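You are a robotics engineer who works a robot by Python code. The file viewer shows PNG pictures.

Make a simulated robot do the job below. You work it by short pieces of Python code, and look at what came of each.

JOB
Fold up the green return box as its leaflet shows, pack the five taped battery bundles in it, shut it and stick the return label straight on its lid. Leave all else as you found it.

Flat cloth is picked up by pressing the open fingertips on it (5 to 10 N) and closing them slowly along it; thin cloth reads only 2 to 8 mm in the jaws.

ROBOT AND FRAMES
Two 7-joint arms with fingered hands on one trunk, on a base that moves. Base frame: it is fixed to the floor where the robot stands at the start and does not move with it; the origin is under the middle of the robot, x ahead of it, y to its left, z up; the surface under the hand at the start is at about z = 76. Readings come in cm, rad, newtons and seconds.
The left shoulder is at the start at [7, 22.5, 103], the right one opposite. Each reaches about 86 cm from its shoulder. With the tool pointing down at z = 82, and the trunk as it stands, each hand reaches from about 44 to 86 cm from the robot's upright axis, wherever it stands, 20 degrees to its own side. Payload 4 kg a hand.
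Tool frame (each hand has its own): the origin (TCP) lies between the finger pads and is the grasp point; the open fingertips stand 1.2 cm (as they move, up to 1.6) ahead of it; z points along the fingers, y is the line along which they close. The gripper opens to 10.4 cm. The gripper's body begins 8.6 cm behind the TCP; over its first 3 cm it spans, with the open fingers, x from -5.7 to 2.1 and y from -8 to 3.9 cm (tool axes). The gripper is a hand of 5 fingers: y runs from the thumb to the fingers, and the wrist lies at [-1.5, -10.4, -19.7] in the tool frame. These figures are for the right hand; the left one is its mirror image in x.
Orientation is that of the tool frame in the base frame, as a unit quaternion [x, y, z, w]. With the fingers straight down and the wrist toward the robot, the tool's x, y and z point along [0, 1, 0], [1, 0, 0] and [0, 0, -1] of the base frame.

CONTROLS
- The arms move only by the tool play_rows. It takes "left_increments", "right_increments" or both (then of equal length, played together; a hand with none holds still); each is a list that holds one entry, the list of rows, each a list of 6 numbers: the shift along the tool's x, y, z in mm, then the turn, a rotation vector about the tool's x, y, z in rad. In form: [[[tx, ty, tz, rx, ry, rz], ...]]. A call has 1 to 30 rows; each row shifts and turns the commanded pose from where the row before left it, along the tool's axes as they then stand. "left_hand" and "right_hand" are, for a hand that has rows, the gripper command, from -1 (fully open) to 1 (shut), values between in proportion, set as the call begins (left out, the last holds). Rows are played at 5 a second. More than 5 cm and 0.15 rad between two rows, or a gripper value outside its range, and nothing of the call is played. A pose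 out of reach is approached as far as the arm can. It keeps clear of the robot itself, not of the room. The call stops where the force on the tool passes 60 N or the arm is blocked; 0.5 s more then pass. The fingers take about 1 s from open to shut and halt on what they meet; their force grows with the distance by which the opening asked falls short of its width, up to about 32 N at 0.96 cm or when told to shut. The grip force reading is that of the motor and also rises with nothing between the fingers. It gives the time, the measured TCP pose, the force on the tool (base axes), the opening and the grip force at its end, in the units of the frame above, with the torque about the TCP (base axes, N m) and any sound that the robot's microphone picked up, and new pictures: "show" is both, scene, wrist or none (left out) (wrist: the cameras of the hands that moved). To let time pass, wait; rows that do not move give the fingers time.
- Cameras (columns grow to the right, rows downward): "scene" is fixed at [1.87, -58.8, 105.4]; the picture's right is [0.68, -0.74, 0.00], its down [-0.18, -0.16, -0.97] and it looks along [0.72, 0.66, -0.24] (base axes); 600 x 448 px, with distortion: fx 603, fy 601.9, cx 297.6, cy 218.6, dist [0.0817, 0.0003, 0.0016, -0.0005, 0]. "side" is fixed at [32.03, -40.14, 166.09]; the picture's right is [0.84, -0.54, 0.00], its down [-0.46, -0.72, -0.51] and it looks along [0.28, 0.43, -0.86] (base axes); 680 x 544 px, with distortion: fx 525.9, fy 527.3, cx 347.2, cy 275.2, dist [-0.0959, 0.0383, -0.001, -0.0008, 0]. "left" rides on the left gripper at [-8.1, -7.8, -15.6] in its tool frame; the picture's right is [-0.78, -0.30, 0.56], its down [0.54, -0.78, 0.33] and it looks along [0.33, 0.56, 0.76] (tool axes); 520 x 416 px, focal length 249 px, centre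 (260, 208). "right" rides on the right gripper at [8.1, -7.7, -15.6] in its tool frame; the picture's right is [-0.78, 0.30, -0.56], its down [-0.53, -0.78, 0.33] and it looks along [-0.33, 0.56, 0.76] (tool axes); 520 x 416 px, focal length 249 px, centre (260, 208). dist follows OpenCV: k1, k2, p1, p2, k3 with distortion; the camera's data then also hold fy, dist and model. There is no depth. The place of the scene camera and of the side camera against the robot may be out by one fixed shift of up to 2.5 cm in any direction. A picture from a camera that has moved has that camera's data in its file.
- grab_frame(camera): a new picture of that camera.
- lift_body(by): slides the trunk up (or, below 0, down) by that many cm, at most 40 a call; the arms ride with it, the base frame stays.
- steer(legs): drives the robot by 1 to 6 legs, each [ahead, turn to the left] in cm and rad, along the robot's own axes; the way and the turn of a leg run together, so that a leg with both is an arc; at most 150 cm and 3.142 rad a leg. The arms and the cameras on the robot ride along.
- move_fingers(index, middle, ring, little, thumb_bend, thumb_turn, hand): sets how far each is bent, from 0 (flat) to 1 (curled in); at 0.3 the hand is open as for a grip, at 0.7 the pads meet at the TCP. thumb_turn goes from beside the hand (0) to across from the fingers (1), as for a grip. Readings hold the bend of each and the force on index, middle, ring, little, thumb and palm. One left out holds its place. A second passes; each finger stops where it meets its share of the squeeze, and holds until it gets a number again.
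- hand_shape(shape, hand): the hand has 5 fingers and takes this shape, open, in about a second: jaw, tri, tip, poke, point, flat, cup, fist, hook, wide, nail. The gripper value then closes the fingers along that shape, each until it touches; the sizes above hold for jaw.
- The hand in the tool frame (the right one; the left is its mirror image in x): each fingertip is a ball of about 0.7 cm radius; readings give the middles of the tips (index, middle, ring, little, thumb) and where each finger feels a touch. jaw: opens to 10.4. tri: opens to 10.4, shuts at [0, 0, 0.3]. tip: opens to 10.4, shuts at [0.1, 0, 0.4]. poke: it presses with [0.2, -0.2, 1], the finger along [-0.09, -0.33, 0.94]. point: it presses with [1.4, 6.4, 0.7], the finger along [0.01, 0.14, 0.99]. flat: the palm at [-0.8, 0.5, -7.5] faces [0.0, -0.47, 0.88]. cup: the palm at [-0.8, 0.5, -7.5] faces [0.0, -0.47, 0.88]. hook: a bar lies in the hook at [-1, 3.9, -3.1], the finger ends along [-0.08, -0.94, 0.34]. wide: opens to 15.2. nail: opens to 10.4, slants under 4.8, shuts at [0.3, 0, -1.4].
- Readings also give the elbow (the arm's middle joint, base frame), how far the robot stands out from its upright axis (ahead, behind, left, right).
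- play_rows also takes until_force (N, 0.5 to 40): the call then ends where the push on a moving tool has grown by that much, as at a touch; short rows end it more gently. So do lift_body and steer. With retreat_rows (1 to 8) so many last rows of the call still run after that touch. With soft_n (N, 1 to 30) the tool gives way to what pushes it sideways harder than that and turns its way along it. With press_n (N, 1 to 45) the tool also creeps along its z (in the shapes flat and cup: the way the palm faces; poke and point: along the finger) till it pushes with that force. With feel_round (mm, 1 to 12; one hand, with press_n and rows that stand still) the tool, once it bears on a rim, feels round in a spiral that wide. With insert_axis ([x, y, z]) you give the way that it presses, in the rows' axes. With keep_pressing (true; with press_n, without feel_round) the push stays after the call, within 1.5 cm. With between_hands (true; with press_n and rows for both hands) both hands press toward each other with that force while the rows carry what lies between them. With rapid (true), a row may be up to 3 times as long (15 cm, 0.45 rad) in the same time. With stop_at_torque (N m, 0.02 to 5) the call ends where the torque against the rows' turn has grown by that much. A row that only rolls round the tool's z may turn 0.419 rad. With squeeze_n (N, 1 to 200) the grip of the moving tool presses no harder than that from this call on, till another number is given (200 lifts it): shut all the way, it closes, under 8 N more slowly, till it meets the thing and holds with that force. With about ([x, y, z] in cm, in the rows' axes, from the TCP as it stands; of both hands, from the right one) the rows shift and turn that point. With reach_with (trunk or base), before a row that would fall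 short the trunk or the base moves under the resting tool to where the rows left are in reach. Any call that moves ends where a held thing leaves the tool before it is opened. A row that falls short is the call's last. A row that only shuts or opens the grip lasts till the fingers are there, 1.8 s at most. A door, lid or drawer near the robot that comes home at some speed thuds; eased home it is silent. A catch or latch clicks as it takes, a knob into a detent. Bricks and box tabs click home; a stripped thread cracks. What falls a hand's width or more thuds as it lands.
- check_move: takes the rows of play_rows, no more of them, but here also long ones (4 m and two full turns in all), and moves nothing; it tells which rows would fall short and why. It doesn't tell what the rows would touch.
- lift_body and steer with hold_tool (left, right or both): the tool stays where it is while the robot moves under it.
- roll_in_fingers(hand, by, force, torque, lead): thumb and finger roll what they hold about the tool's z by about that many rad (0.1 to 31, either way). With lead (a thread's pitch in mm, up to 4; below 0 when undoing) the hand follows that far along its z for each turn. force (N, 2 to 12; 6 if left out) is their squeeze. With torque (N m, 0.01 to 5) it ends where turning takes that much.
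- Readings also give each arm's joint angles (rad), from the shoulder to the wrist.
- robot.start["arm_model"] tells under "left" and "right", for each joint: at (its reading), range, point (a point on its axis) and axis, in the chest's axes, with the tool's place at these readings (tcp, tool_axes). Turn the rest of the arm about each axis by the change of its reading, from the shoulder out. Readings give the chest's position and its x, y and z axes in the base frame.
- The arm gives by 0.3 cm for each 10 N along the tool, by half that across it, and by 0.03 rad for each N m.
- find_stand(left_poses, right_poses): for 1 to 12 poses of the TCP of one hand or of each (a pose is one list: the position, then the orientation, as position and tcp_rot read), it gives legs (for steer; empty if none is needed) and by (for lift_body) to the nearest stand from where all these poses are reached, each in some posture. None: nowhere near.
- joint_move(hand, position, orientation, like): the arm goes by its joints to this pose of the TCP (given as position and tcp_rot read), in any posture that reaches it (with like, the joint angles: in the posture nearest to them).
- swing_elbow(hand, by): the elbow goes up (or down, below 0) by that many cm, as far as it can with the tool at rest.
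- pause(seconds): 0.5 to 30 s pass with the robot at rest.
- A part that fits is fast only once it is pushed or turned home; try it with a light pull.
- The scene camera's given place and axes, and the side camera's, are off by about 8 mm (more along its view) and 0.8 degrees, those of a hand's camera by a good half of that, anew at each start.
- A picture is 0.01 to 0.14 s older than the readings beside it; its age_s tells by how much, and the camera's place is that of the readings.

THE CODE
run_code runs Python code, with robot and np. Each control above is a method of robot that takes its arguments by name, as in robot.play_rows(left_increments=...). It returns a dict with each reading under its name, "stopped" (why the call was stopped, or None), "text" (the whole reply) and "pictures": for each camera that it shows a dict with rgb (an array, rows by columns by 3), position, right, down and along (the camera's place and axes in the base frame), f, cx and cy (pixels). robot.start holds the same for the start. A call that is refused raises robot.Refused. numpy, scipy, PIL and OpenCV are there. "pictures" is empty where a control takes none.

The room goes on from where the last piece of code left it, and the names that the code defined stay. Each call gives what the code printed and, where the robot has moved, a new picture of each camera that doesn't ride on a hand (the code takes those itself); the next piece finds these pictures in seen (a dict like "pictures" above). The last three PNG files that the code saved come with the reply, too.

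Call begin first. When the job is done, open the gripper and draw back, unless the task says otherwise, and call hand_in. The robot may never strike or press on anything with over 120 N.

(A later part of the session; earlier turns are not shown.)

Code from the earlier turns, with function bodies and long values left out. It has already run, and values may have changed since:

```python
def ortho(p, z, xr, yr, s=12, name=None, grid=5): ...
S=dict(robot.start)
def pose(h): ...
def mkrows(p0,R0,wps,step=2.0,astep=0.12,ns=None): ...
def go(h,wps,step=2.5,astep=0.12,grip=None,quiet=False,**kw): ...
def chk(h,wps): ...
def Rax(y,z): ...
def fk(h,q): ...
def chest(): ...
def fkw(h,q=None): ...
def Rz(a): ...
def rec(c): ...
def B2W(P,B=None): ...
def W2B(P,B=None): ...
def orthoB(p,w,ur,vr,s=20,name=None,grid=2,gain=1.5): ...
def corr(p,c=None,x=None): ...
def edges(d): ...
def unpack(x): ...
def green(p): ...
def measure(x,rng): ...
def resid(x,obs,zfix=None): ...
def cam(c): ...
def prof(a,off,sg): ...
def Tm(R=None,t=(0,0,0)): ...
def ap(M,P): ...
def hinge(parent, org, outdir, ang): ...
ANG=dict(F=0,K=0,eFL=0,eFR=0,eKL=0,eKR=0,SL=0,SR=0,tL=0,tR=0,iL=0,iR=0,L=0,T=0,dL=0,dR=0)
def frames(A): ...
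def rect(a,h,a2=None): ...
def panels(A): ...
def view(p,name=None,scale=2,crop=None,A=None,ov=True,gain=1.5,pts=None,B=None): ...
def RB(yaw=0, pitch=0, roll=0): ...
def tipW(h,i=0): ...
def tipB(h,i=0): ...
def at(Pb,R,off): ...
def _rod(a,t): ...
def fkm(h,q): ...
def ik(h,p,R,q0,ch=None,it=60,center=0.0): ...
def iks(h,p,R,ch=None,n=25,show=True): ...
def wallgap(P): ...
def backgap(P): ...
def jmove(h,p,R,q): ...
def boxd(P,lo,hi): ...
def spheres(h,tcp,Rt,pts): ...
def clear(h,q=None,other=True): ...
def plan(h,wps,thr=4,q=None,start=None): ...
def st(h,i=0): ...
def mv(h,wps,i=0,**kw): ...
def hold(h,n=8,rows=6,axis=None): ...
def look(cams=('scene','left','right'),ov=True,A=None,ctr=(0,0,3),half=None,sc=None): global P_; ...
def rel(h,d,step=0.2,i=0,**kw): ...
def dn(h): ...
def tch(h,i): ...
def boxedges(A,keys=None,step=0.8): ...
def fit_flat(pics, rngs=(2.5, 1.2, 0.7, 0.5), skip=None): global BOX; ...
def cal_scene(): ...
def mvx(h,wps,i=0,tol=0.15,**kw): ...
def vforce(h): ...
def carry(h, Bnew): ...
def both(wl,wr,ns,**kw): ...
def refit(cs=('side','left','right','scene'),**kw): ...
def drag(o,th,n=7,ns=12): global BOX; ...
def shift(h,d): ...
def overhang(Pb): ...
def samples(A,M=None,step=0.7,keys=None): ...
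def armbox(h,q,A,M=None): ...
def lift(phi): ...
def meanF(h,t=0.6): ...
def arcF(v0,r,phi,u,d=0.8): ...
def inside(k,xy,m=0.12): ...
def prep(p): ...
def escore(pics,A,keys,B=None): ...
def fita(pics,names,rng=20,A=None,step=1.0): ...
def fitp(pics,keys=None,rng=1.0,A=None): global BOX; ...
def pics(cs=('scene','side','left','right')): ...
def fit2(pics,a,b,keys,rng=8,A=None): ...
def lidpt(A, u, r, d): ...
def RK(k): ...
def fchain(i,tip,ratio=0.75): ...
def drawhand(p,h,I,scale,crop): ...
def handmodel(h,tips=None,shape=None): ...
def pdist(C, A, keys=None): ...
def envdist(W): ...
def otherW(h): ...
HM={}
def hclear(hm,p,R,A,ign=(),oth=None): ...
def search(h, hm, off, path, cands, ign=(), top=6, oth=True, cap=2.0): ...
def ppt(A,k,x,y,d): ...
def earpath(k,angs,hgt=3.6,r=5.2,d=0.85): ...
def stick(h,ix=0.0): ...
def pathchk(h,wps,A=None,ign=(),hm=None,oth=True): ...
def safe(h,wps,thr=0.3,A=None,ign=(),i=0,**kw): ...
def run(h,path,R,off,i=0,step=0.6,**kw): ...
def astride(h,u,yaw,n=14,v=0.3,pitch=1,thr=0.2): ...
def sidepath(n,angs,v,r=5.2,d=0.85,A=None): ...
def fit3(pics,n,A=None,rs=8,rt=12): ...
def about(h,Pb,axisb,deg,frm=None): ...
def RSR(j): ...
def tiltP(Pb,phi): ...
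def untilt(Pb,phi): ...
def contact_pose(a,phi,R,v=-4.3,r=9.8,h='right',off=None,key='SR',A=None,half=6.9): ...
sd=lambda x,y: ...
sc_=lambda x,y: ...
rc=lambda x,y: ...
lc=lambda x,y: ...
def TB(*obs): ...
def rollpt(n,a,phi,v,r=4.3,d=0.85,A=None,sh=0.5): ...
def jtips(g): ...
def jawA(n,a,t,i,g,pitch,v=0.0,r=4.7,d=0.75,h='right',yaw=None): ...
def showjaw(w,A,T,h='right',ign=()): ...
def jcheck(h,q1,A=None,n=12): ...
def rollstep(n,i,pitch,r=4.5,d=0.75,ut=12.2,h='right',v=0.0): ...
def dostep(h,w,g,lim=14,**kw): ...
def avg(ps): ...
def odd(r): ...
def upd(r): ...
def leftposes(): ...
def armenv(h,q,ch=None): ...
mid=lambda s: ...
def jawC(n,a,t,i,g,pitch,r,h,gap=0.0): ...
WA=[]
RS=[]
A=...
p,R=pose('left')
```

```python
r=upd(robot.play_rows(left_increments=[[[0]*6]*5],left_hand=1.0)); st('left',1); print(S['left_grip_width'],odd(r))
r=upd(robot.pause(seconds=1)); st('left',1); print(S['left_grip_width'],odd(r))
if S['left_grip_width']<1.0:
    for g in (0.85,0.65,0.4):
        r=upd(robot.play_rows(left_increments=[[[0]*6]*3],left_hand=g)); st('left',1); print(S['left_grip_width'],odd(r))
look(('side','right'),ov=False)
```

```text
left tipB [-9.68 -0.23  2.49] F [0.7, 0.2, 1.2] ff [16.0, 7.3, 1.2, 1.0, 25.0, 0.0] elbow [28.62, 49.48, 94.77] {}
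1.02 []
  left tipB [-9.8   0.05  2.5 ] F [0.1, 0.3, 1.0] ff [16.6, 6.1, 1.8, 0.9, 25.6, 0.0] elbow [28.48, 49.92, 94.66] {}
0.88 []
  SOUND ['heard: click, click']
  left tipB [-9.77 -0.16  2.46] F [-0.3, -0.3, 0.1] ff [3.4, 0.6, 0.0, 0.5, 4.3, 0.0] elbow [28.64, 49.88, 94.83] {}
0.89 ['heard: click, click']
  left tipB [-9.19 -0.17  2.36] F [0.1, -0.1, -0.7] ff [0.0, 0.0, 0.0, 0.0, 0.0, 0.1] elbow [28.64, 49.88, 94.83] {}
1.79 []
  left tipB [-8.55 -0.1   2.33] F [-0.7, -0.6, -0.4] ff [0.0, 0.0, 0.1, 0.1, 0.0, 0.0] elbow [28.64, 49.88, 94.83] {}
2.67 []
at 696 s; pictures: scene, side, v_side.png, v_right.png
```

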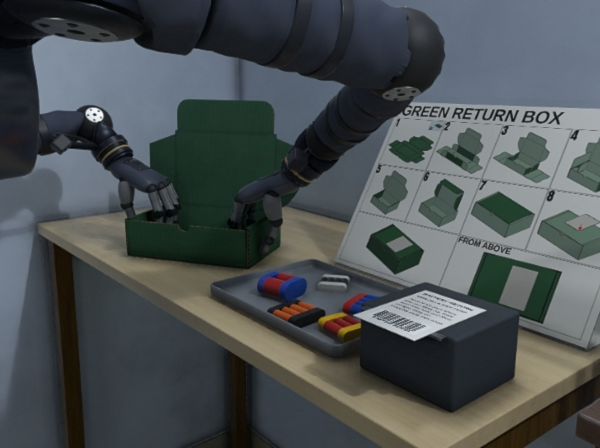

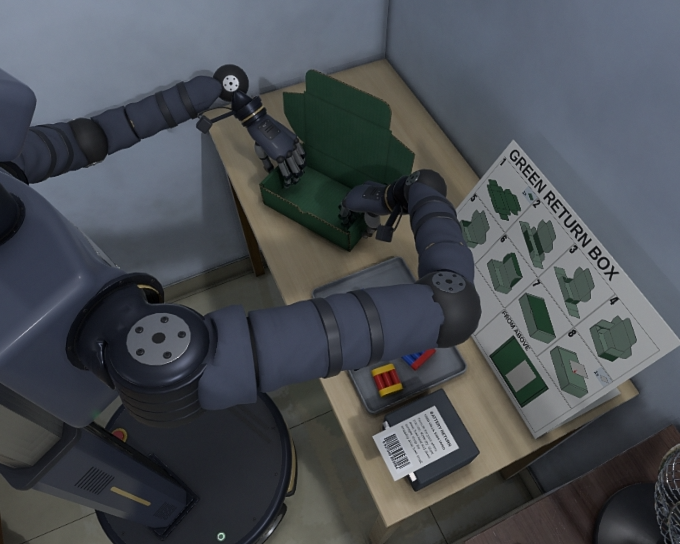

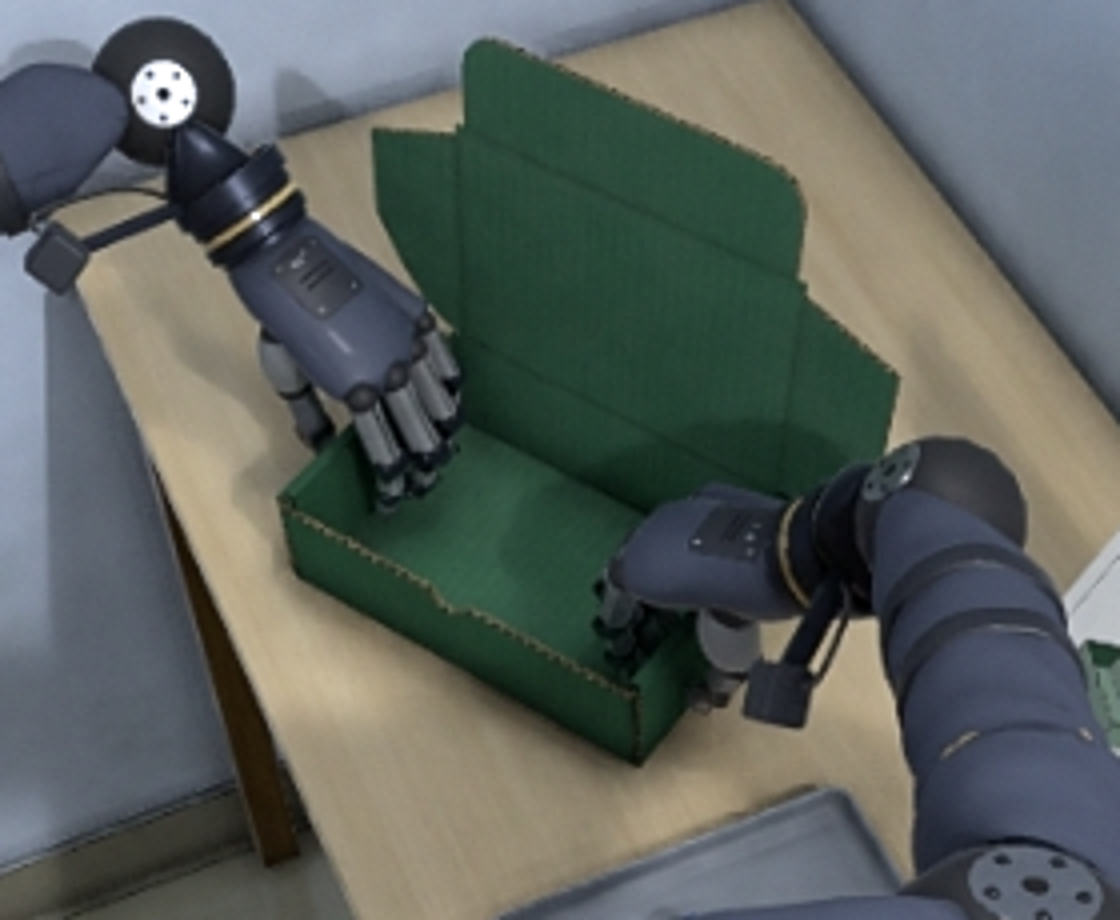

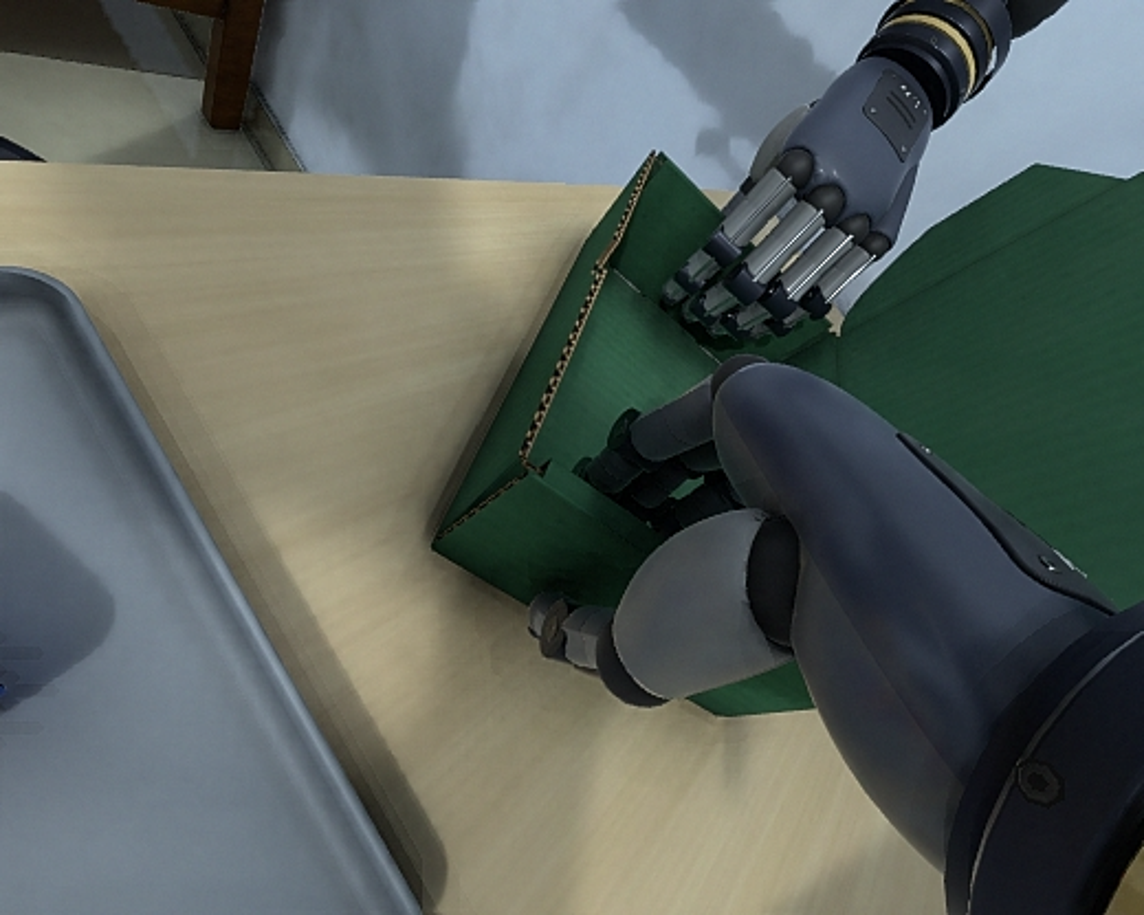

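```python
ANG.update(SL=90,tL=90,iL=90,eFL=90,eKL=90)
upd(robot.play_rows(left_increments=[[[0]*6]*2],left_hand=0.2,right_increments=[[[0]*6]*2],right_hand=0.2))
pl_,Rl=pose('left'); pr_,Rr_=pose('right')
both([(pl_+[0,0,9],Rl)],[(pr_+[0,0,9],Rr_)],ns=[8]); st('left',1); st('right',1)
BOX=dict(o=np.array([67.2,23.7,76.47]),th=0.40)
pl=avg([cam('left') for _ in range(3)]); pr=avg([cam('right') for _ in range(3)]); psd=cam('side'); psc=cam('scene'); pics_=[pl,pr,psd,psc]
ks=['base','F','SR','L','T','dL','dR','SL','K']
fitp(pics_,keys=ks,rng=0.8); fita(pics_,['F','SR','SL'],4); fit2(pics_,'K','L',['K','L','T','dL','dR'],4) ; fitp(pics_,keys=ks,rng=0.3); print(ANG)
view(pl,'z1.png',2.2,ov=False,gain=2); view(pr,'z2.png',2.2,ov=False,gain=2); view(psd,'z3.png',4,(190,60,470,290))
```

```text
left tipB [-8.11 -0.09 11.53] F [-0.4, 0.0, -0.3] ff [0.0, 0.1, 0.0, 0.0, 0.1, 0.0] elbow [30.14, 51.28, 97.32] {}
  right tipB [ 8.01 -0.64 11.27] F [1.0, 0.1, -0.4] ff [0.1, 0.1, 0.0, 0.0, 0.0, 0.1] elbow [58.93, -22.7, 113.45] {}
  pose [67.5  23.98] 0.4157 moved [0.3  0.28 0.24] score 1089
  F 88.0 score 258/233;  SR 89.0 score 131/122;  SL 88.0 score 101/89;
  K 90.0 L -5.0 score 343
  pose [67.53 23.99] 0.4171 moved [0.03 0.01 0.02] score 1110
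{'F': 88.0, 'K': np.float64(90.0), 'eFL': 90, 'eFR': 90, 'eKL': 90, 'eKR': 90, 'SL': 88.0, 'SR': 89.0, 'tL': 90, 'tR': 90, 'iL': 90, 'iR': 90, 'L': np.float64(-5.0), 'T': 0, 'dL': 0, 'dR': 0}
at 703 s; pictures: scene, side, z1.png, z2.png, z3.png
```

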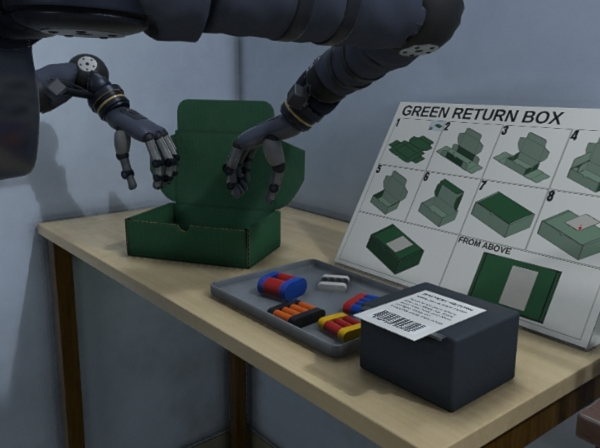

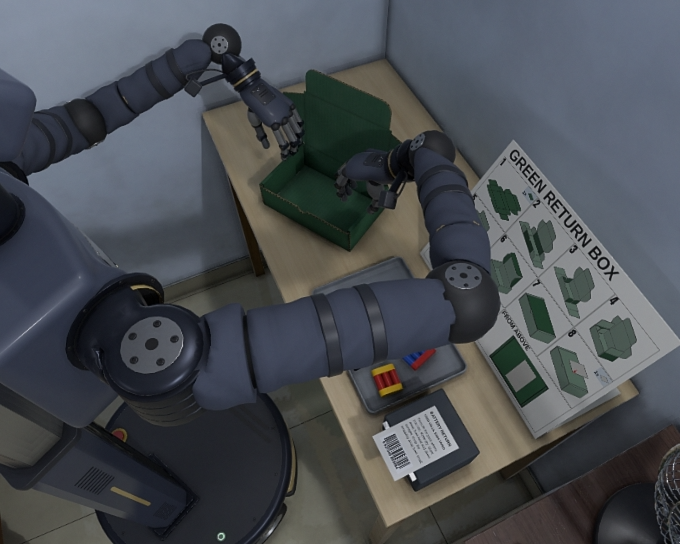

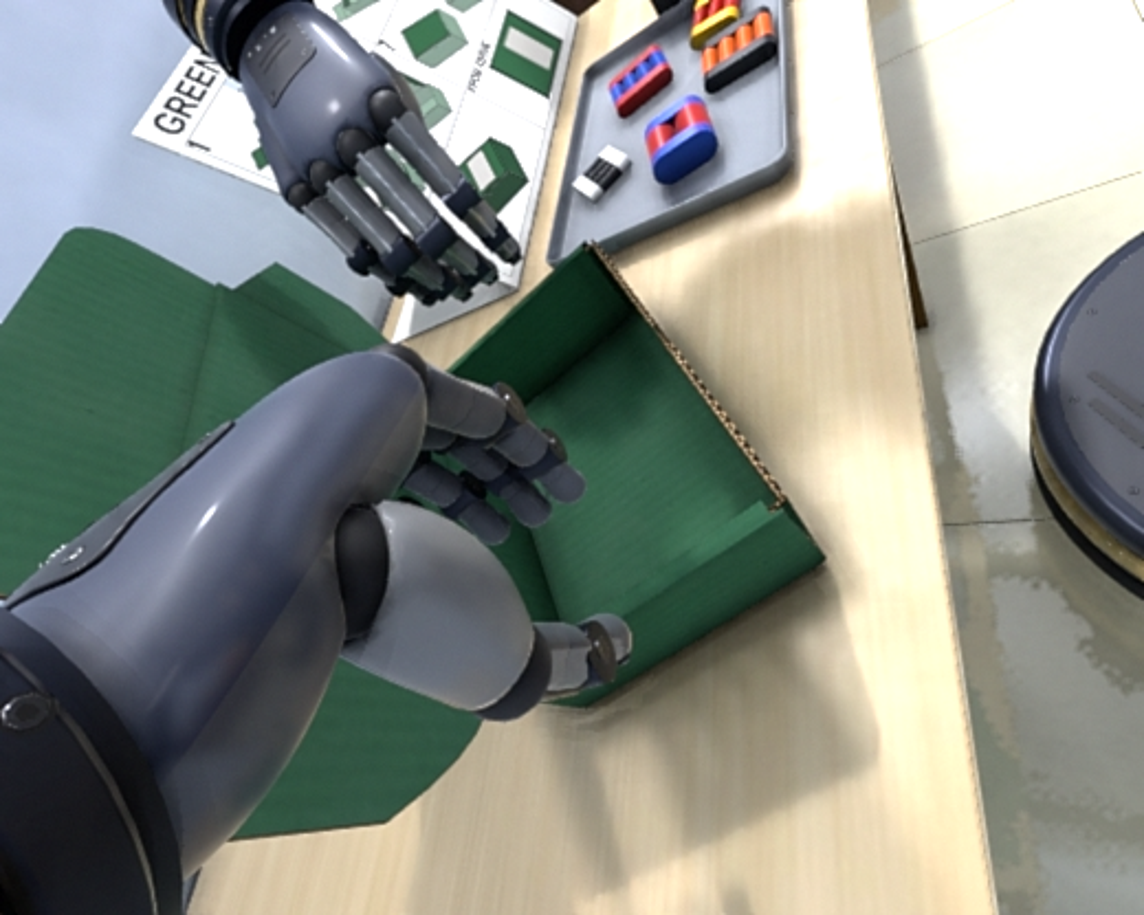

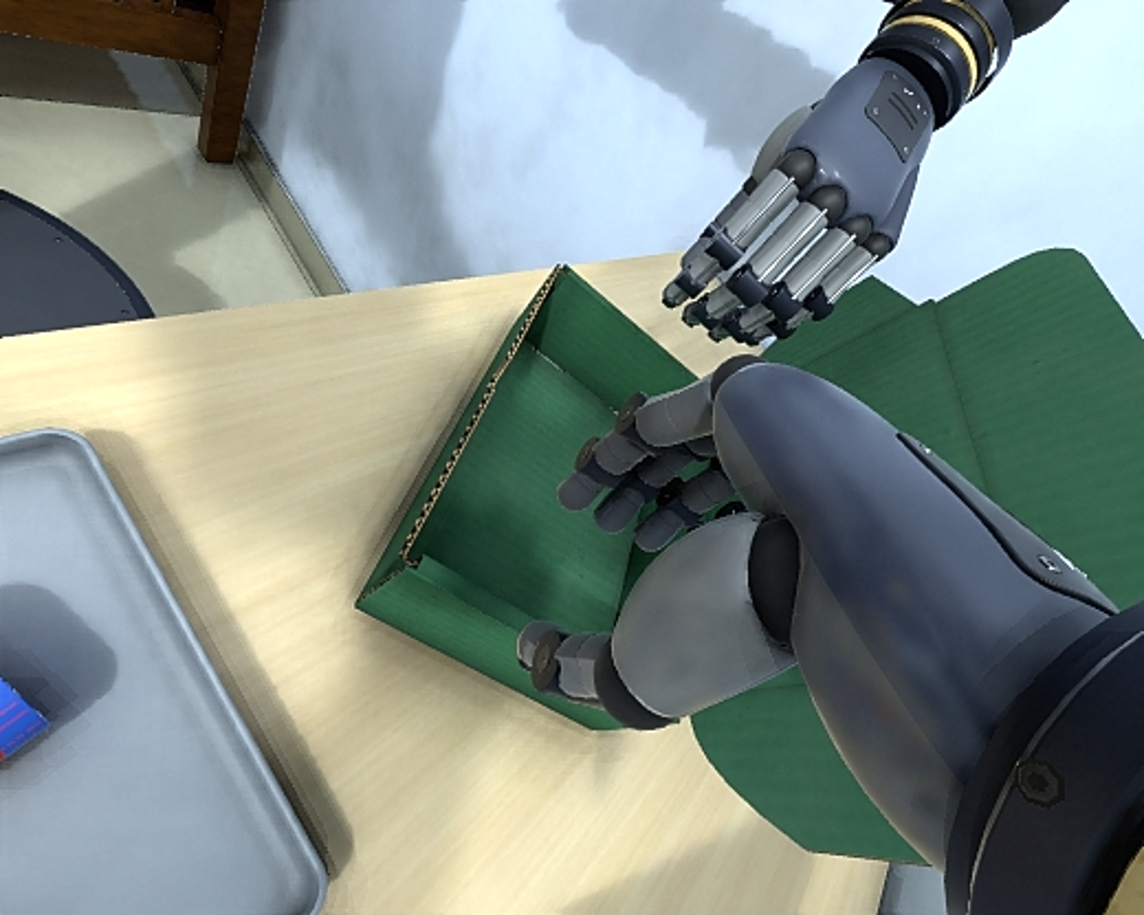

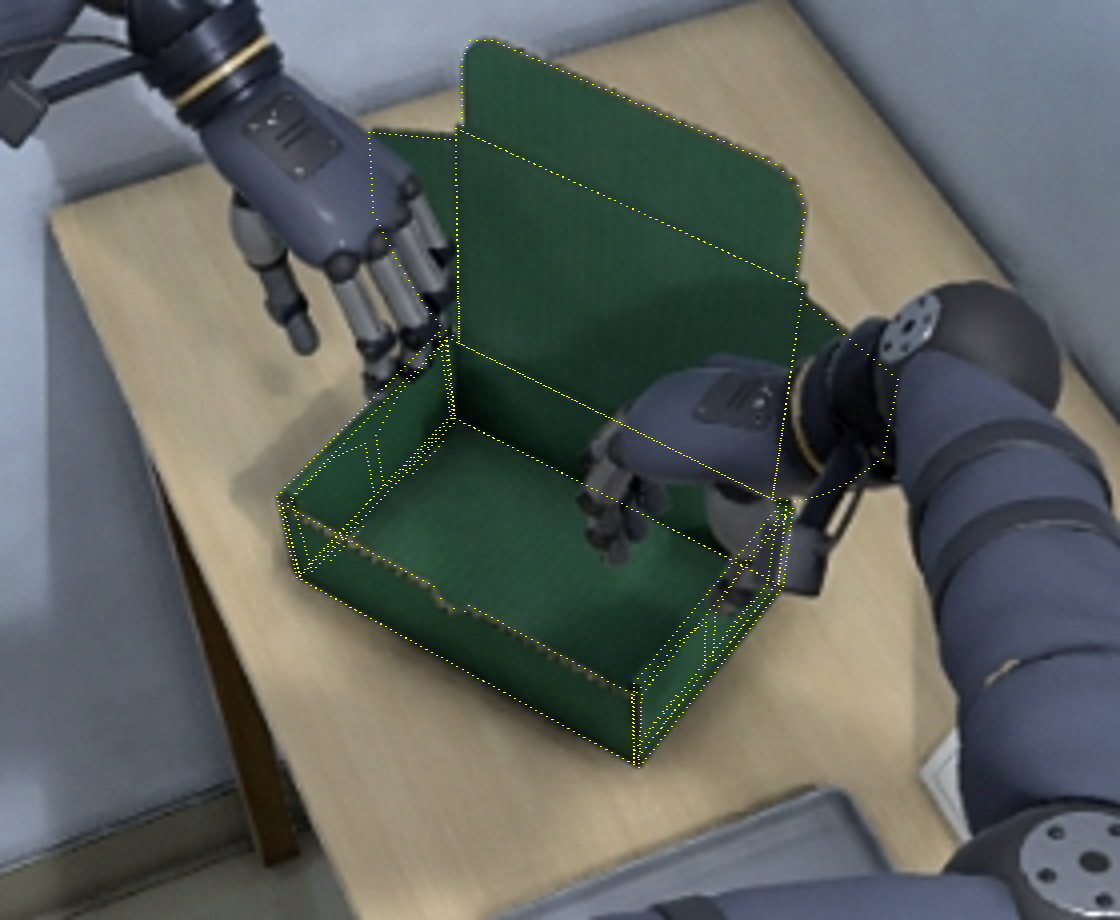

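```python
ANG.update(K=87,L=-2,SL=90,SR=90); HM['left']=handmodel('left'); HM['right']=handmodel('right')
p,R=pose('left'); wl=[(B2W((-14,-6,17)),RB(-80,3)),(B2W((-16,-12,17)),RB(-55,3))]
safe('left',wl,i=1,thr=1)
def RW(yaw,pitch=0,roll=0): return RB(yaw-np.degrees(BOX['th']),pitch,roll)
p,R=pose('right')
wr=[(p+[-2,-6,7],R),(np.array([60,-4,96.]),RW(60,3)),(np.array([58,-17,95.]),RW(15,0))]
print(pathchk('right',wr)); plan('right',wr,thr=6); print(chk('right',wr)[:200])
```

```text
path [(4.35, 'T', 'palm'), (4.37, 'L', 'palm'), (4.48, 'dL', 'palm'), (5.18, 'iL', 'ixD')]
 plan left margin 0.25 err 0.00 {} q [ 0.68  0.84 -0.6   2.26  1.14 -1.38  0.15] elbow [19.03 57.51 98.22]
  left tipB [-14.28  -9.6   16.84] F [0.3, 0.2, -0.6] ff [0.0, 0.1, 0.0, 0.0, 0.1, 0.0] elbow [18.95, 56.81, 97.98] {}
 path [(4.81, 'SR', 'thD'), (4.81, 'tR', 'thD'), (5.14, 'iR', 'thD'), (5.35, 'eFR', 'thD')]
4.81
 plan right margin 0.00 err 20.62 {'disp': (5.4, 'elbow')} q [ 2.97  2.57 -2.46  2.51 -2.27  2.01  3.  ] elbow [ 30.82 -31.48  88.15]
right hand would fall short: row 3 (row 3: joint 6, 7 at its end (1 is at the shoulder); short by 11.8 cm and 0.716 rad; the last pose is in reach with the trunk moved by -10.0 cm; with reach_with the
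at 705 s; pictures: scene, side
```

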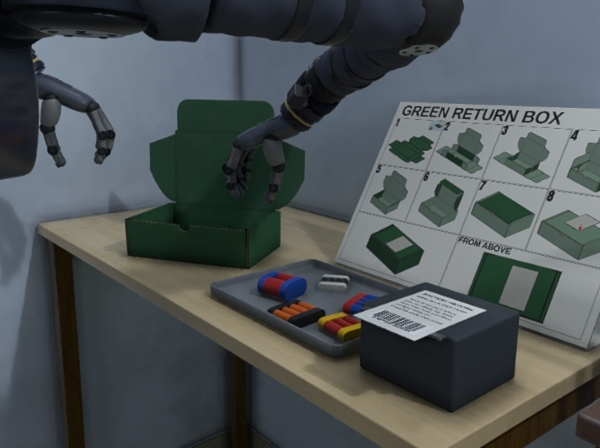

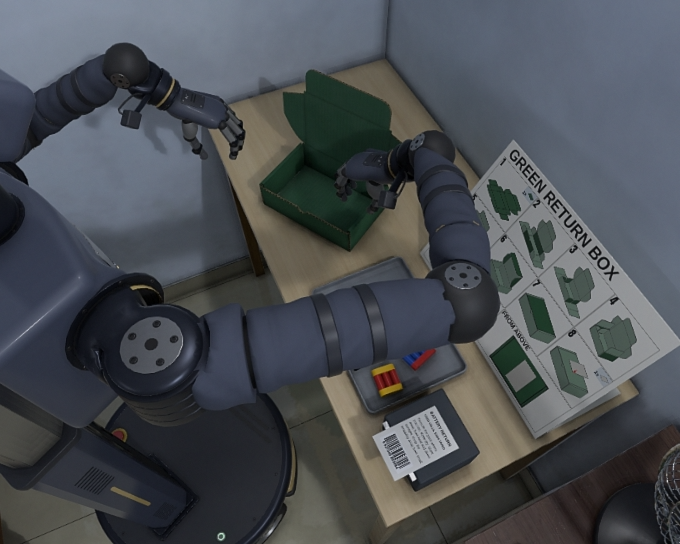

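```python
safe('right',[(p+[-3,-3,7],R)],i=1,thr=1)
r=upd(robot.steer(legs=[[-11,0]])); print(r['stopped'],S['robot x, y, heading'])
r=upd(robot.steer(legs=[[0,-0.22]])); print(r['stopped'],S['robot x, y, heading'])
st('left',1); st('right',1); print(pose('left')[0],pose('right')[0],S['right_joint angles'],S['left_joint angles'],S['chest position'])
tgt=(np.array([56,-17,94.]),RW(10,0)); sols=iks('right',*tgt)
for q,m,_ in sols[:3]: jcheck('right',q)
```

```text
path [(4.76, 'SR', 'thD'), (4.76, 'tR', 'thD'), (5.06, 'iR', 'thD'), (5.3, 'eFR', 'thD')]
 plan right margin 0.79 err 0.00 {} q [ 1.68  0.86 -1.77  1.63 -0.84  1.04  2.  ] elbow [ 56.97 -27.09 117.08]
  right tipB [ 9.13 -6.08 18.5 ] F [-1.5, 1.1, 0.9] ff [0.0, 0.0, 0.0, 0.0, 0.0, 0.0] elbow [57.0, -27.03, 117.19] {}
None [3.32, 2.36, 0.344]
None [2.6, 2.39, 0.124]
  left tipB [ -4.32 -19.54  16.94] F [0.3, 0.4, 0.1] ff [0.0, 0.0, 0.0, 0.0, 0.1, 0.1] elbow [19.89, 51.12, 97.64] {}
  right tipB [ 19.29 -21.18  18.52] F [0.0, -0.6, 1.0] ff [0.0, 0.0, 0.1, 0.0, 0.1, 0.0] elbow [38.6, -39.73, 116.94] {}
[45.19 21.19 93.59] [55.56 -5.26 95.03] [1.676, 0.853, -1.761, 1.628, -0.843, 1.044, 2.011] [0.661, 0.824, -0.572, 2.258, 1.134, -1.395, 0.141] [3.21, 2.55, 114.94]
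right [ 0.99  1.13 -0.93  2.18  0.92 -1.38  0.9 ] margin 0.33 elbow [ 30.03 -46.17 107.29] wrist [ 45.98 -20.29 113.73] wall [115.69  87.81]
right [ 0.68  0.95 -0.53  2.18  0.83 -1.57  0.74] margin 0.33 elbow [ 29.89 -43.33 100.47] wrist [ 45.98 -20.29 113.73] wall [112.9   87.81]
right [ 1.49  1.2  -1.52  2.18 -2.15  1.2  -2.11] margin 0.33 elbow [ 30.23 -47.08 113.87] wrist [ 45.97 -20.29 113.72] wall [116.56  87.81]
right [-0.75  2.19  0.52  2.18  1.04 -0.77  1.35] margin 0.33 elbow [ 30.92 -43.14 128.45] wrist [ 45.98 -20.29 113.73] wall [112.56  87.81]
right [-0.74  2.2   0.51  2.18 -2.1   0.75 -1.78] margin 0.33 elbow [ 30.94 -42.95 128.76] wrist [ 45.97 -20.29 113.72] wall [112.37  87.81]
 jpath [(8.83, 'disp', 'ringD'), (12.73, 'tray', 'ixD'), (14.76, 'other', 'ixD'), (16.63, 'table', 'ixD')]
 jpath [(8.83, 'disp', 'ringD'), (12.73, 'tray', 'ixD'), (13.85, 'other', 'ixD'), (16.63, 'table', 'ixD')]
 jpath [(8.0, 'disp', 'litM'), (9.68, 'tray', 'midM'), (13.58, 'table', 'midM'), (17.88, 'other', 'midP')]
at 710 s; pictures: scene, side
```

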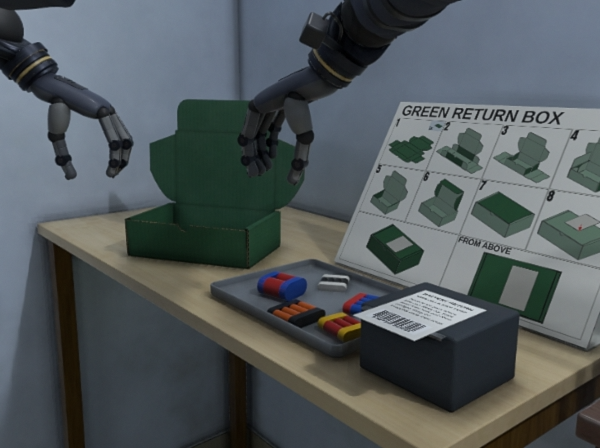

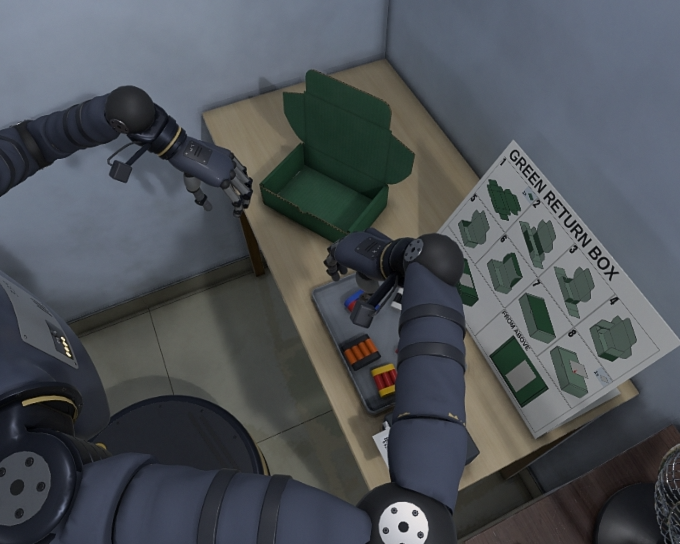

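```python
p1=cam('right')
jmove('right',*tgt,sols[0][0]); upd(robot.play_rows(right_increments=[[[0]*6]*2],right_hand=0.3))
p2=avg([cam('right') for _ in range(2)])
view(p2,'z1.png',2.2,ov=False,gain=1.4)
ortho(p2,78.0,(48,78),(-26,9),s=30,name='z2.png'); ortho(cam('side'),78.0,(48,78),(-26,9),s=30,name='z3.png')
```

```text
t 713.7 stopped: None {}
  right p [ 55.97 -16.97  93.92] q [0.643, 0.765, 0.001, -0.001] F [0.2, -0.2, 0.3] w 3.96 ff [0.0, 0.0, 0.0, 0.1, 0.0, 0.0]
[0.956, 1.121, -0.901, 2.182, 0.916, -1.388, 0.897] [29.65, -46.03, 107.25]
at 715 s; pictures: scene, side, z1.png, z2.png, z3.png
```

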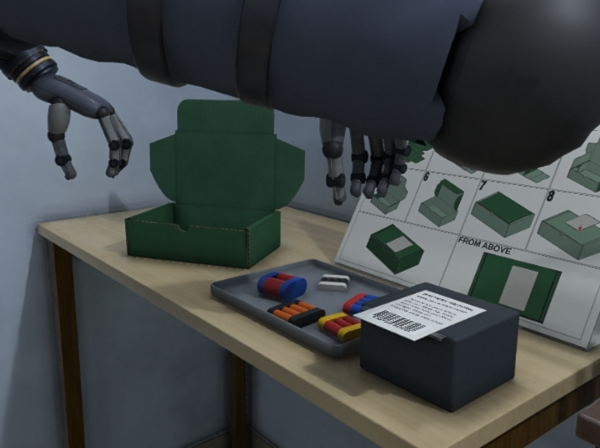

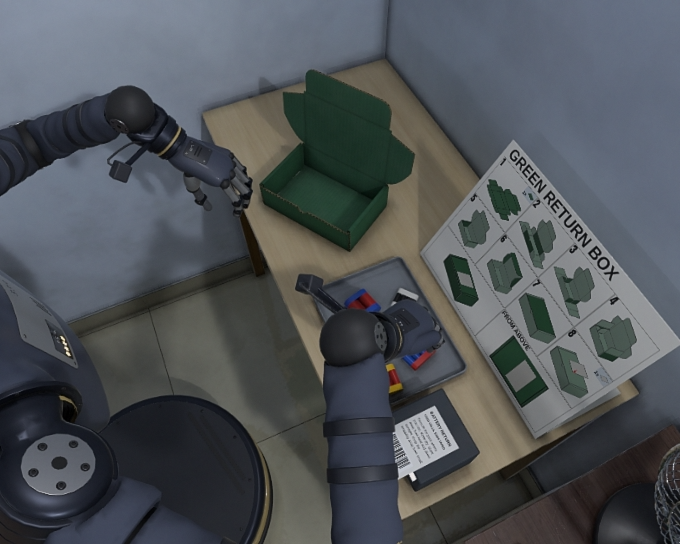

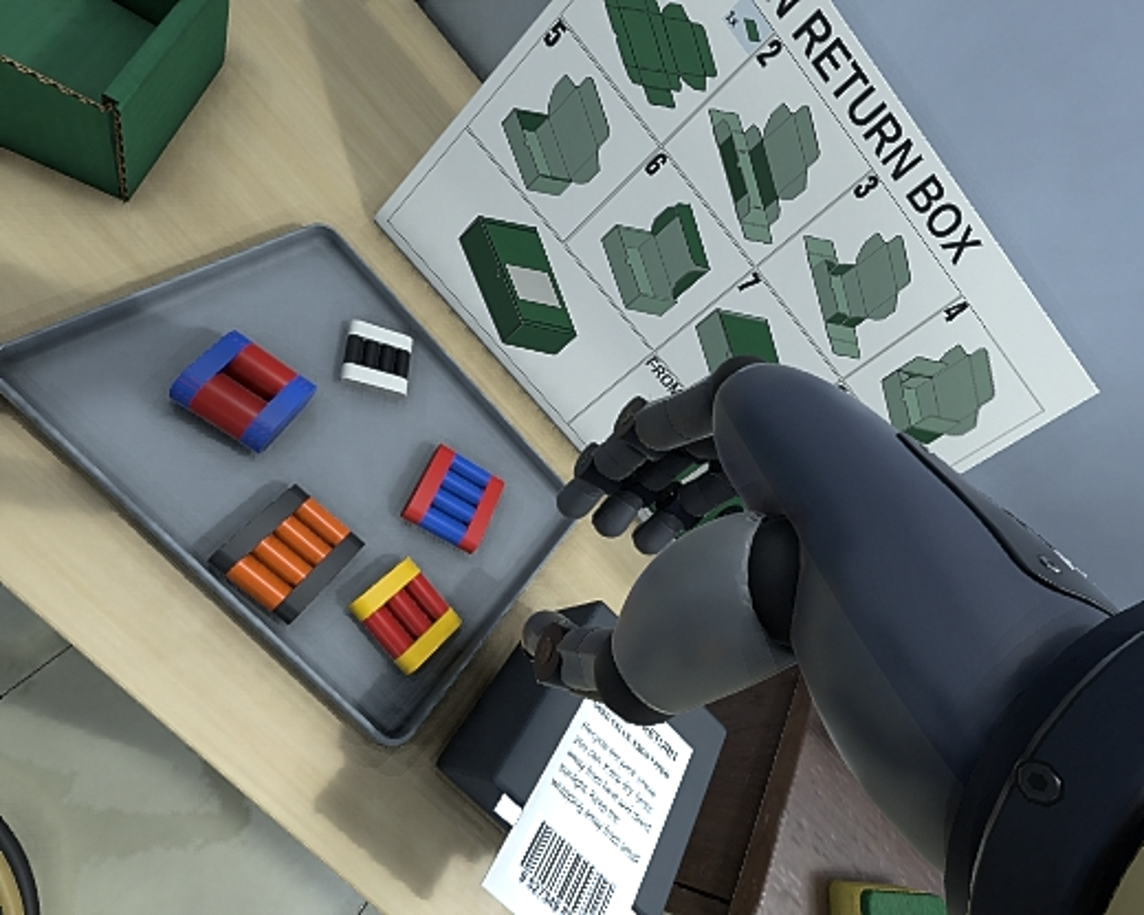

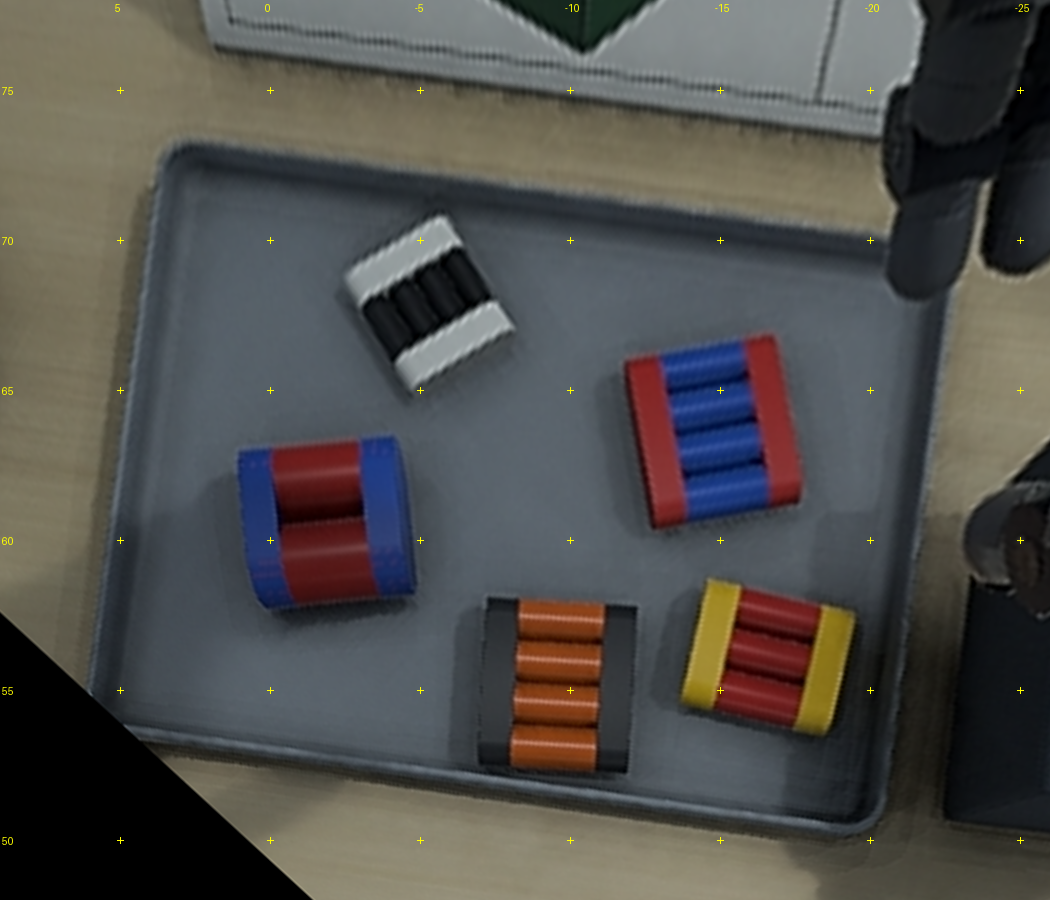

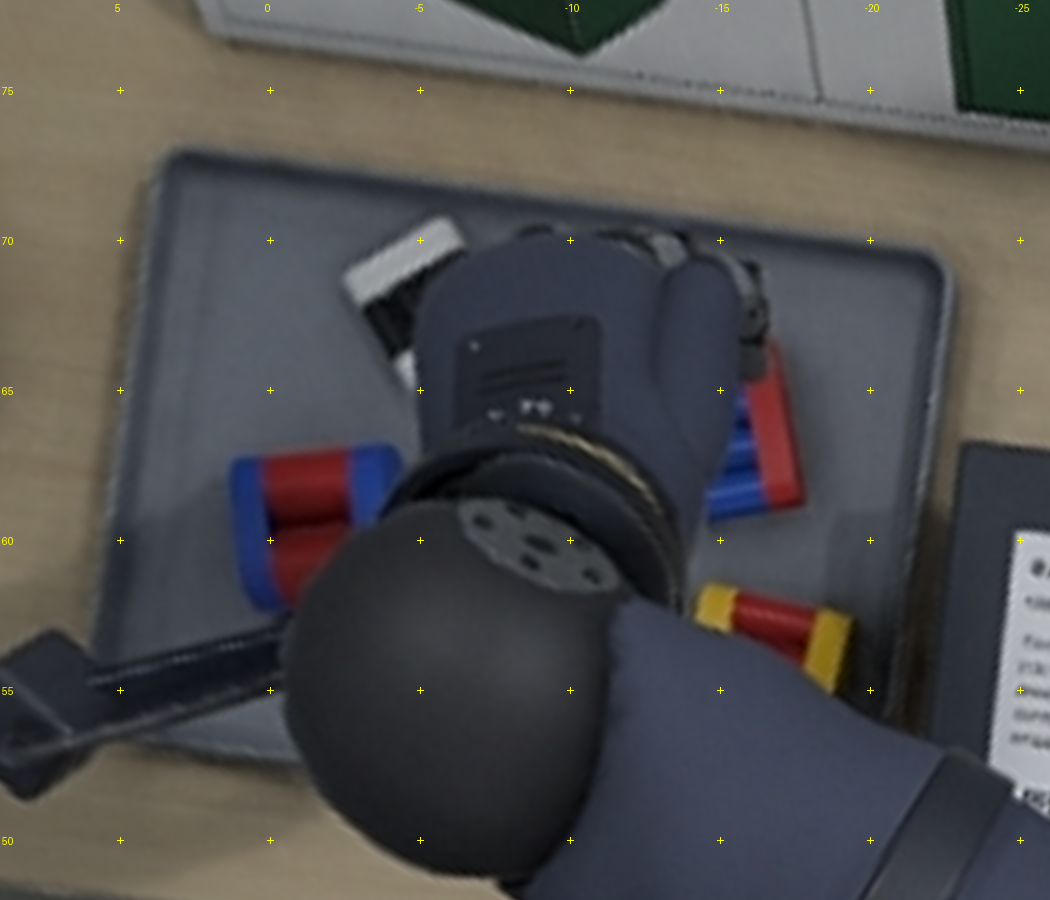

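```python
FL=76.6
# name: centre xy, heading of the cells' axis (deg), length along cells, width, height
BUN={'red':[np.array([63.7,-14.8]),100,5.05,5.7,1.45],'orange':[np.array([55.2,-9.55]),87,5.05,5.7,1.45],'yellow':[np.array([56.1,-16.6]),78,5.05,4.3,1.45],
     'blue':[np.array([60.5,-1.8]),97,5.0,5.3,2.65],'white':[np.array([68.1,-5.25]),31,4.45,4.2,1.05]}
BZ={k:FL for k in BUN}
def obd(W,c,hd,hl,hw,z0_,z1_):
    a=np.radians(hd); d=W[:,:2]-c; x=d@[np.cos(a),np.sin(a)]; y=d@[-np.sin(a),np.cos(a)]
    q=np.c_[np.abs(x)-hl,np.abs(y)-hw,np.abs(W[:,2]-(z0_+z1_)/2)-(z1_-z0_)/2]
    return np.linalg.norm(np.maximum(q,0),axis=1)+np.minimum(q.max(1),0)
TC=np.array([(73.2,3.3),(69.8,-22.8),(50.2,-20.2),(53.8,6.3)])
def things(W,skip=()):
    D={}
    for k,(c,hd,l,w_,h_) in BUN.items():
        if k not in skip: D[k]=obd(W,c,hd,l/2,w_/2,BZ[k],BZ[k]+h_)
    ds=[]
    for i in range(4):
        a,b=TC[i],TC[(i+1)%4]; e=(b-a)/np.linalg.norm(b-a); n=np.array([e[1],-e[0]]); n*=np.sign((TC.mean(0)-a)@n)
        ds.append(obd(W,(a+b)/2+n*0.3,np.degrees(np.arctan2(e[1],e[0])),np.linalg.norm(b-a)/2,0.3,76,78.3))
    D['rim']=np.min(ds,0); return D
def gclear(h,p,R,g,skip=(),shape='jaw',T=None):
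    T=jtips(g)*([1,1,1] if h=='right' else [-1,1,1]) if T is None else T
    C,Rr,nm=handmodel(h,T,shape); W=p+R.apply(C); D=things(W,skip); E=envdist(W); D.update({k:E[k] for k in('disp','leaf','wall')}); D.update({k:v for k,v in pdist(W2B(W),ANG).items() if k!='base'})
    return sorted([(round(float((d-Rr).min()),2),k,str(nm[(d-Rr).argmin()])) for k,d in D.items()])[:4]
def gpose(k,ox=-0.4,dz=1.2,flip=0):
    c,hd,l,w_,h_=BUN[k]; R=RW(hd+flip); return (np.r_[c,BZ[k]+dz]-R.apply([ox,0,0]),R)
for k,skip in (('red',()),('blue',('red',)),('yellow',('red','blue')),('orange',('red','blue','yellow')),('white',('red','blue','yellow','orange'))):
    p,R=gpose(k); g=(5.2-(BUN[k][2]+1.2))/5.25; print(k,'g %.2f'%g,gclear('right',p,R,g,skip+(k,)))
    q,e,m,pts=ik('right',p,R,[1.3,0.7,-1.5,1.4,-0.9,0.9,2.0],center=0.3); print('    ',np.round(q,2),'e%.1f m%.2f'%(e,m),np.round(pts[3]),armenv('right',q))
for u,v in ((-4.1,1.9),(4.1,1.9),(-4.1,-3.6),(4.1,-3.6)):
    R=RB(90); p=B2W((u,v,1.25))-R.apply([-0.4,0,0]); print(u,v,gclear('right',p,R,-0.13))
    q,e,m,pts=ik('right',p,R,[1.3,0.7,-1.5,1.4,-0.9,0.9,2.0],center=0.3); print('    ',np.round(q,2),'e%.1f m%.2f'%(e,m),np.round(pts[3]),armenv('right',q))
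```

```text
Traceback (most recent call last):
  File "code119", line 22, in gclear
    C,Rr,nm=handmodel(h,T,shape); W=p+R.apply(C); D=things(W,skip); E=envdist(W); D.update({k:E[k] for k in('disp','leaf','wall')}); D.update({k:v for k,v in pdist(W2B(W),ANG).items() if k!='base'})
            ~~~~~~~~~^^^^^^^^^^^
  File "code55", line 6, in handmodel
    C,Rr,nm=_hm0(h,tips,shape); m=nm=='palm'; C[m]+=[0,0.25,-0.25]; Rr[m]+=0.25; return C,Rr,nm
            ~~~~^^^^^^^^^^^^^^
  File "code54", line 19, in handmodel
    ch=fchain(i,tips[i],1.6 if (shape=='nail' and i==0) else 1.0)
  File "code54", line 4, in fchain
    m=MCP[i]; a,b,c=FL[i]; d=np.array(tip)-m; D=np.hypot(d[1],d[2]); best=None
                    ~~^^^
TypeError: 'float' object is not subscriptable
at 715 s; pictures: none, as the robot has not moved
```

```python
import linecache,re
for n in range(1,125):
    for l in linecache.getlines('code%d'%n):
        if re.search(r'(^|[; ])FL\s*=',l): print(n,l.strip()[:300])
names=set()
for n in range(1,119):
    for l in linecache.getlines('code%d'%n):
        m=re.match(r'def (\w+)',l)
        if m: names.add(m.group(1))
print(sorted(names))
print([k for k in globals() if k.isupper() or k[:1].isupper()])
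```

```text
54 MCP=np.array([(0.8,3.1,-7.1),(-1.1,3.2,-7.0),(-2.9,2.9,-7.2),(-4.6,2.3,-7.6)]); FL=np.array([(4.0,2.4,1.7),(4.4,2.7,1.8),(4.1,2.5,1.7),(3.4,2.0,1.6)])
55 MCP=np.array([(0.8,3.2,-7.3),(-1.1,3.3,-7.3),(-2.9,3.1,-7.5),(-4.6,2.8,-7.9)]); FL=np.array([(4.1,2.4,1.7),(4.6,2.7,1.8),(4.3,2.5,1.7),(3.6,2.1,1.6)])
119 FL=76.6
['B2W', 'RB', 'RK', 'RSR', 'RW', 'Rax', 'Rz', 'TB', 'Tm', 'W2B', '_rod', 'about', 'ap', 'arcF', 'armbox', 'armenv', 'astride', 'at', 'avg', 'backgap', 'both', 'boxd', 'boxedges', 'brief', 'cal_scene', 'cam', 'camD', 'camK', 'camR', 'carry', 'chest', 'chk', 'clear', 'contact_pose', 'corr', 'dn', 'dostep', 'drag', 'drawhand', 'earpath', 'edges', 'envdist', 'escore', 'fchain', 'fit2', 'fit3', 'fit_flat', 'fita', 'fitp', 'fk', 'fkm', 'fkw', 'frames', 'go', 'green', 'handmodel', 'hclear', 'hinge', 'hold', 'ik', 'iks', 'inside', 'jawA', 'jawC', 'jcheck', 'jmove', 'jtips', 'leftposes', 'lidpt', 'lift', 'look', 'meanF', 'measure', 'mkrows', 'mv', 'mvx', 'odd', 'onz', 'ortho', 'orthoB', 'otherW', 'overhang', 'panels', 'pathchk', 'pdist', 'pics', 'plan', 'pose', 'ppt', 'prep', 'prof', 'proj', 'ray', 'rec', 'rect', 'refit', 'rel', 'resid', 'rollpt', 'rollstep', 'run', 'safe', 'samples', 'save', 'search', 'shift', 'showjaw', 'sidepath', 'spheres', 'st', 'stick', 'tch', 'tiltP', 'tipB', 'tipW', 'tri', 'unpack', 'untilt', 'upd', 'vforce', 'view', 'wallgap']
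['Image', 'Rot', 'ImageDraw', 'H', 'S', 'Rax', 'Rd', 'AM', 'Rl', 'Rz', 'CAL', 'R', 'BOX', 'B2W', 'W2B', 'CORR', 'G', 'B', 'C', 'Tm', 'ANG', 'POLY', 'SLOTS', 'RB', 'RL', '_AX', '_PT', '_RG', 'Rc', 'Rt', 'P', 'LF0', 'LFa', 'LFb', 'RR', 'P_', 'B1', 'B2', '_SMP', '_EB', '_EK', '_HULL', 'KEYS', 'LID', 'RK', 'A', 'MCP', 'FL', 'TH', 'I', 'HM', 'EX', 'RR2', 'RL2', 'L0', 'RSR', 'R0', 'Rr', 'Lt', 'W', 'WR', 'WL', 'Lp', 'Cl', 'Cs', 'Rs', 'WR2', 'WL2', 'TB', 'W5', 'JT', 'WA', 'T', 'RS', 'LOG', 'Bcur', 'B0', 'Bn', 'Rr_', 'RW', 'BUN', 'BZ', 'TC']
at 715 s; pictures: none, as the robot has not moved
```

```python
FL=np.array([(4.1,2.4,1.7),(4.6,2.7,1.8),(4.3,2.5,1.7),(3.6,2.1,1.6)])
QG=[1.3,0.7,-1.5,1.4,-0.9,0.9,2.0]
for k,skip in (('red',()),('blue',('red',)),('yellow',('red','blue')),('orange',('red','blue','yellow')),('white',('red','blue','yellow','orange'))):
    p,R=gpose(k); g=(5.2-(BUN[k][2]+1.2))/5.25; print(k,'g %.2f'%g,gclear('right',p,R,g,skip+(k,)))
    q,e,m,pts=ik('right',p,R,QG,center=0.3); print('    ',np.round(q,2),'e%.1f m%.2f'%(e,m),np.round(pts[3]),armenv('right',q))
for u,v in ((-4.1,1.9),(4.1,1.9),(-4.1,-3.6),(4.1,-3.6)):
    R=RB(90); p=B2W((u,v,1.25))-R.apply([-0.4,0,0]); print(u,v,gclear('right',p,R,-0.13))
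    q,e,m,pts=ik('right',p,R,QG,center=0.3); print('    ',np.round(q,2),'e%.1f m%.2f'%(e,m),np.round(pts[3]),armenv('right',q))
```

```text
red g -0.20 [(1.61, 'rim', 'thP'), (1.74, 'white', 'litD'), (2.5, 'disp', 'thenar'), (3.12, 'orange', 'ixM')]
     [ 1.2   0.75 -1.48  1.09 -1.07  1.18  1.64] e0.0 m0.83 [ 39. -37. 106.] {'tray': 0.6, 'disp': 2.9, 'leaf': 8.8}
blue g -0.19 [(0.42, 'rim', 'midM'), (1.98, 'orange', 'thD'), (3.94, 'white', 'thD'), (6.7, 'SR', 'litM')]
     [ 1.22  0.61 -1.55  1.3  -1.21  0.96  2.02] e0.0 m0.98 [ 41. -33. 106.] {'tray': 0.6}
yellow g -0.20 [(-0.79, 'rim', 'thD'), (-0.6, 'orange', 'midD'), (0.22, 'disp', 'thenar'), (7.51, 'white', 'litM')]
     [ 1.14  1.08 -1.53  1.65 -1.27  0.78  2.21] e0.0 m0.80 [ 32. -45. 108.] {'tray': 0.6, 'disp': 1.0}
orange g -0.20 [(0.8, 'rim', 'ixM'), (5.41, 'white', 'litD'), (6.38, 'disp', 'flange'), (16.05, 'SR', 'litM')]
     [ 1.18  0.93 -1.56  1.65 -1.32  0.81  2.23] e0.0 m0.77 [ 35. -42. 107.] {'tray': 0.6, 'disp': 5.7}
white g -0.09 [(-0.94, 'rim', 'midD'), (3.18, 'leaf', 'litD'), (11.63, 'disp', 'flange'), (12.96, 'SR', 'palm')]
     [ 0.55  0.18 -0.26  1.45 -2.73  1.3   2.98] e0.0 m0.02 [ 32. -22.  88.] {'tray': 0.6, 'disp': 2.2, 'leaf': 7.0}
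-4.1 1.9 [(-0.04, 'iL', 'midP'), (0.06, 'L', 'palm'), (0.34, 'eKL', 'midP'), (0.6, 'K', 'litP')]
     [ 1.26 -0.26 -1.54  0.33 -1.03  1.2   1.68] e12.8 m0.14 [ 41.  -5. 105.] {}
4.1 1.9 [(0.06, 'L', 'palm'), (0.6, 'K', 'litP'), (0.62, 'iR', 'thenar'), (0.66, 'tR', 'thenar')]
     [ 1.28 -0.16 -1.54  0.33 -1.    1.26  1.59] e11.7 m0.24 [ 43.  -8. 106.] {}
-4.1 -3.6 [(-0.04, 'iL', 'midP'), (0.34, 'eFL', 'midP'), (0.64, 'SL', 'midP'), (0.79, 'tL', 'midP')]
     [ 1.25 -0.26 -1.54  0.33 -1.09  1.18  1.69] e5.8 m0.14 [ 41.  -5. 105.] {}
4.1 -3.6 [(0.62, 'iR', 'thenar'), (0.66, 'tR', 'thenar'), (1.01, 'eFR', 'thenar'), (1.3, 'SR', 'thenar')]
     [ 1.27 -0.16 -1.53  0.33 -1.05  1.25  1.59] e4.7 m0.24 [ 43.  -8. 106.] {}
at 715 s; pictures: none, as the robot has not moved
```

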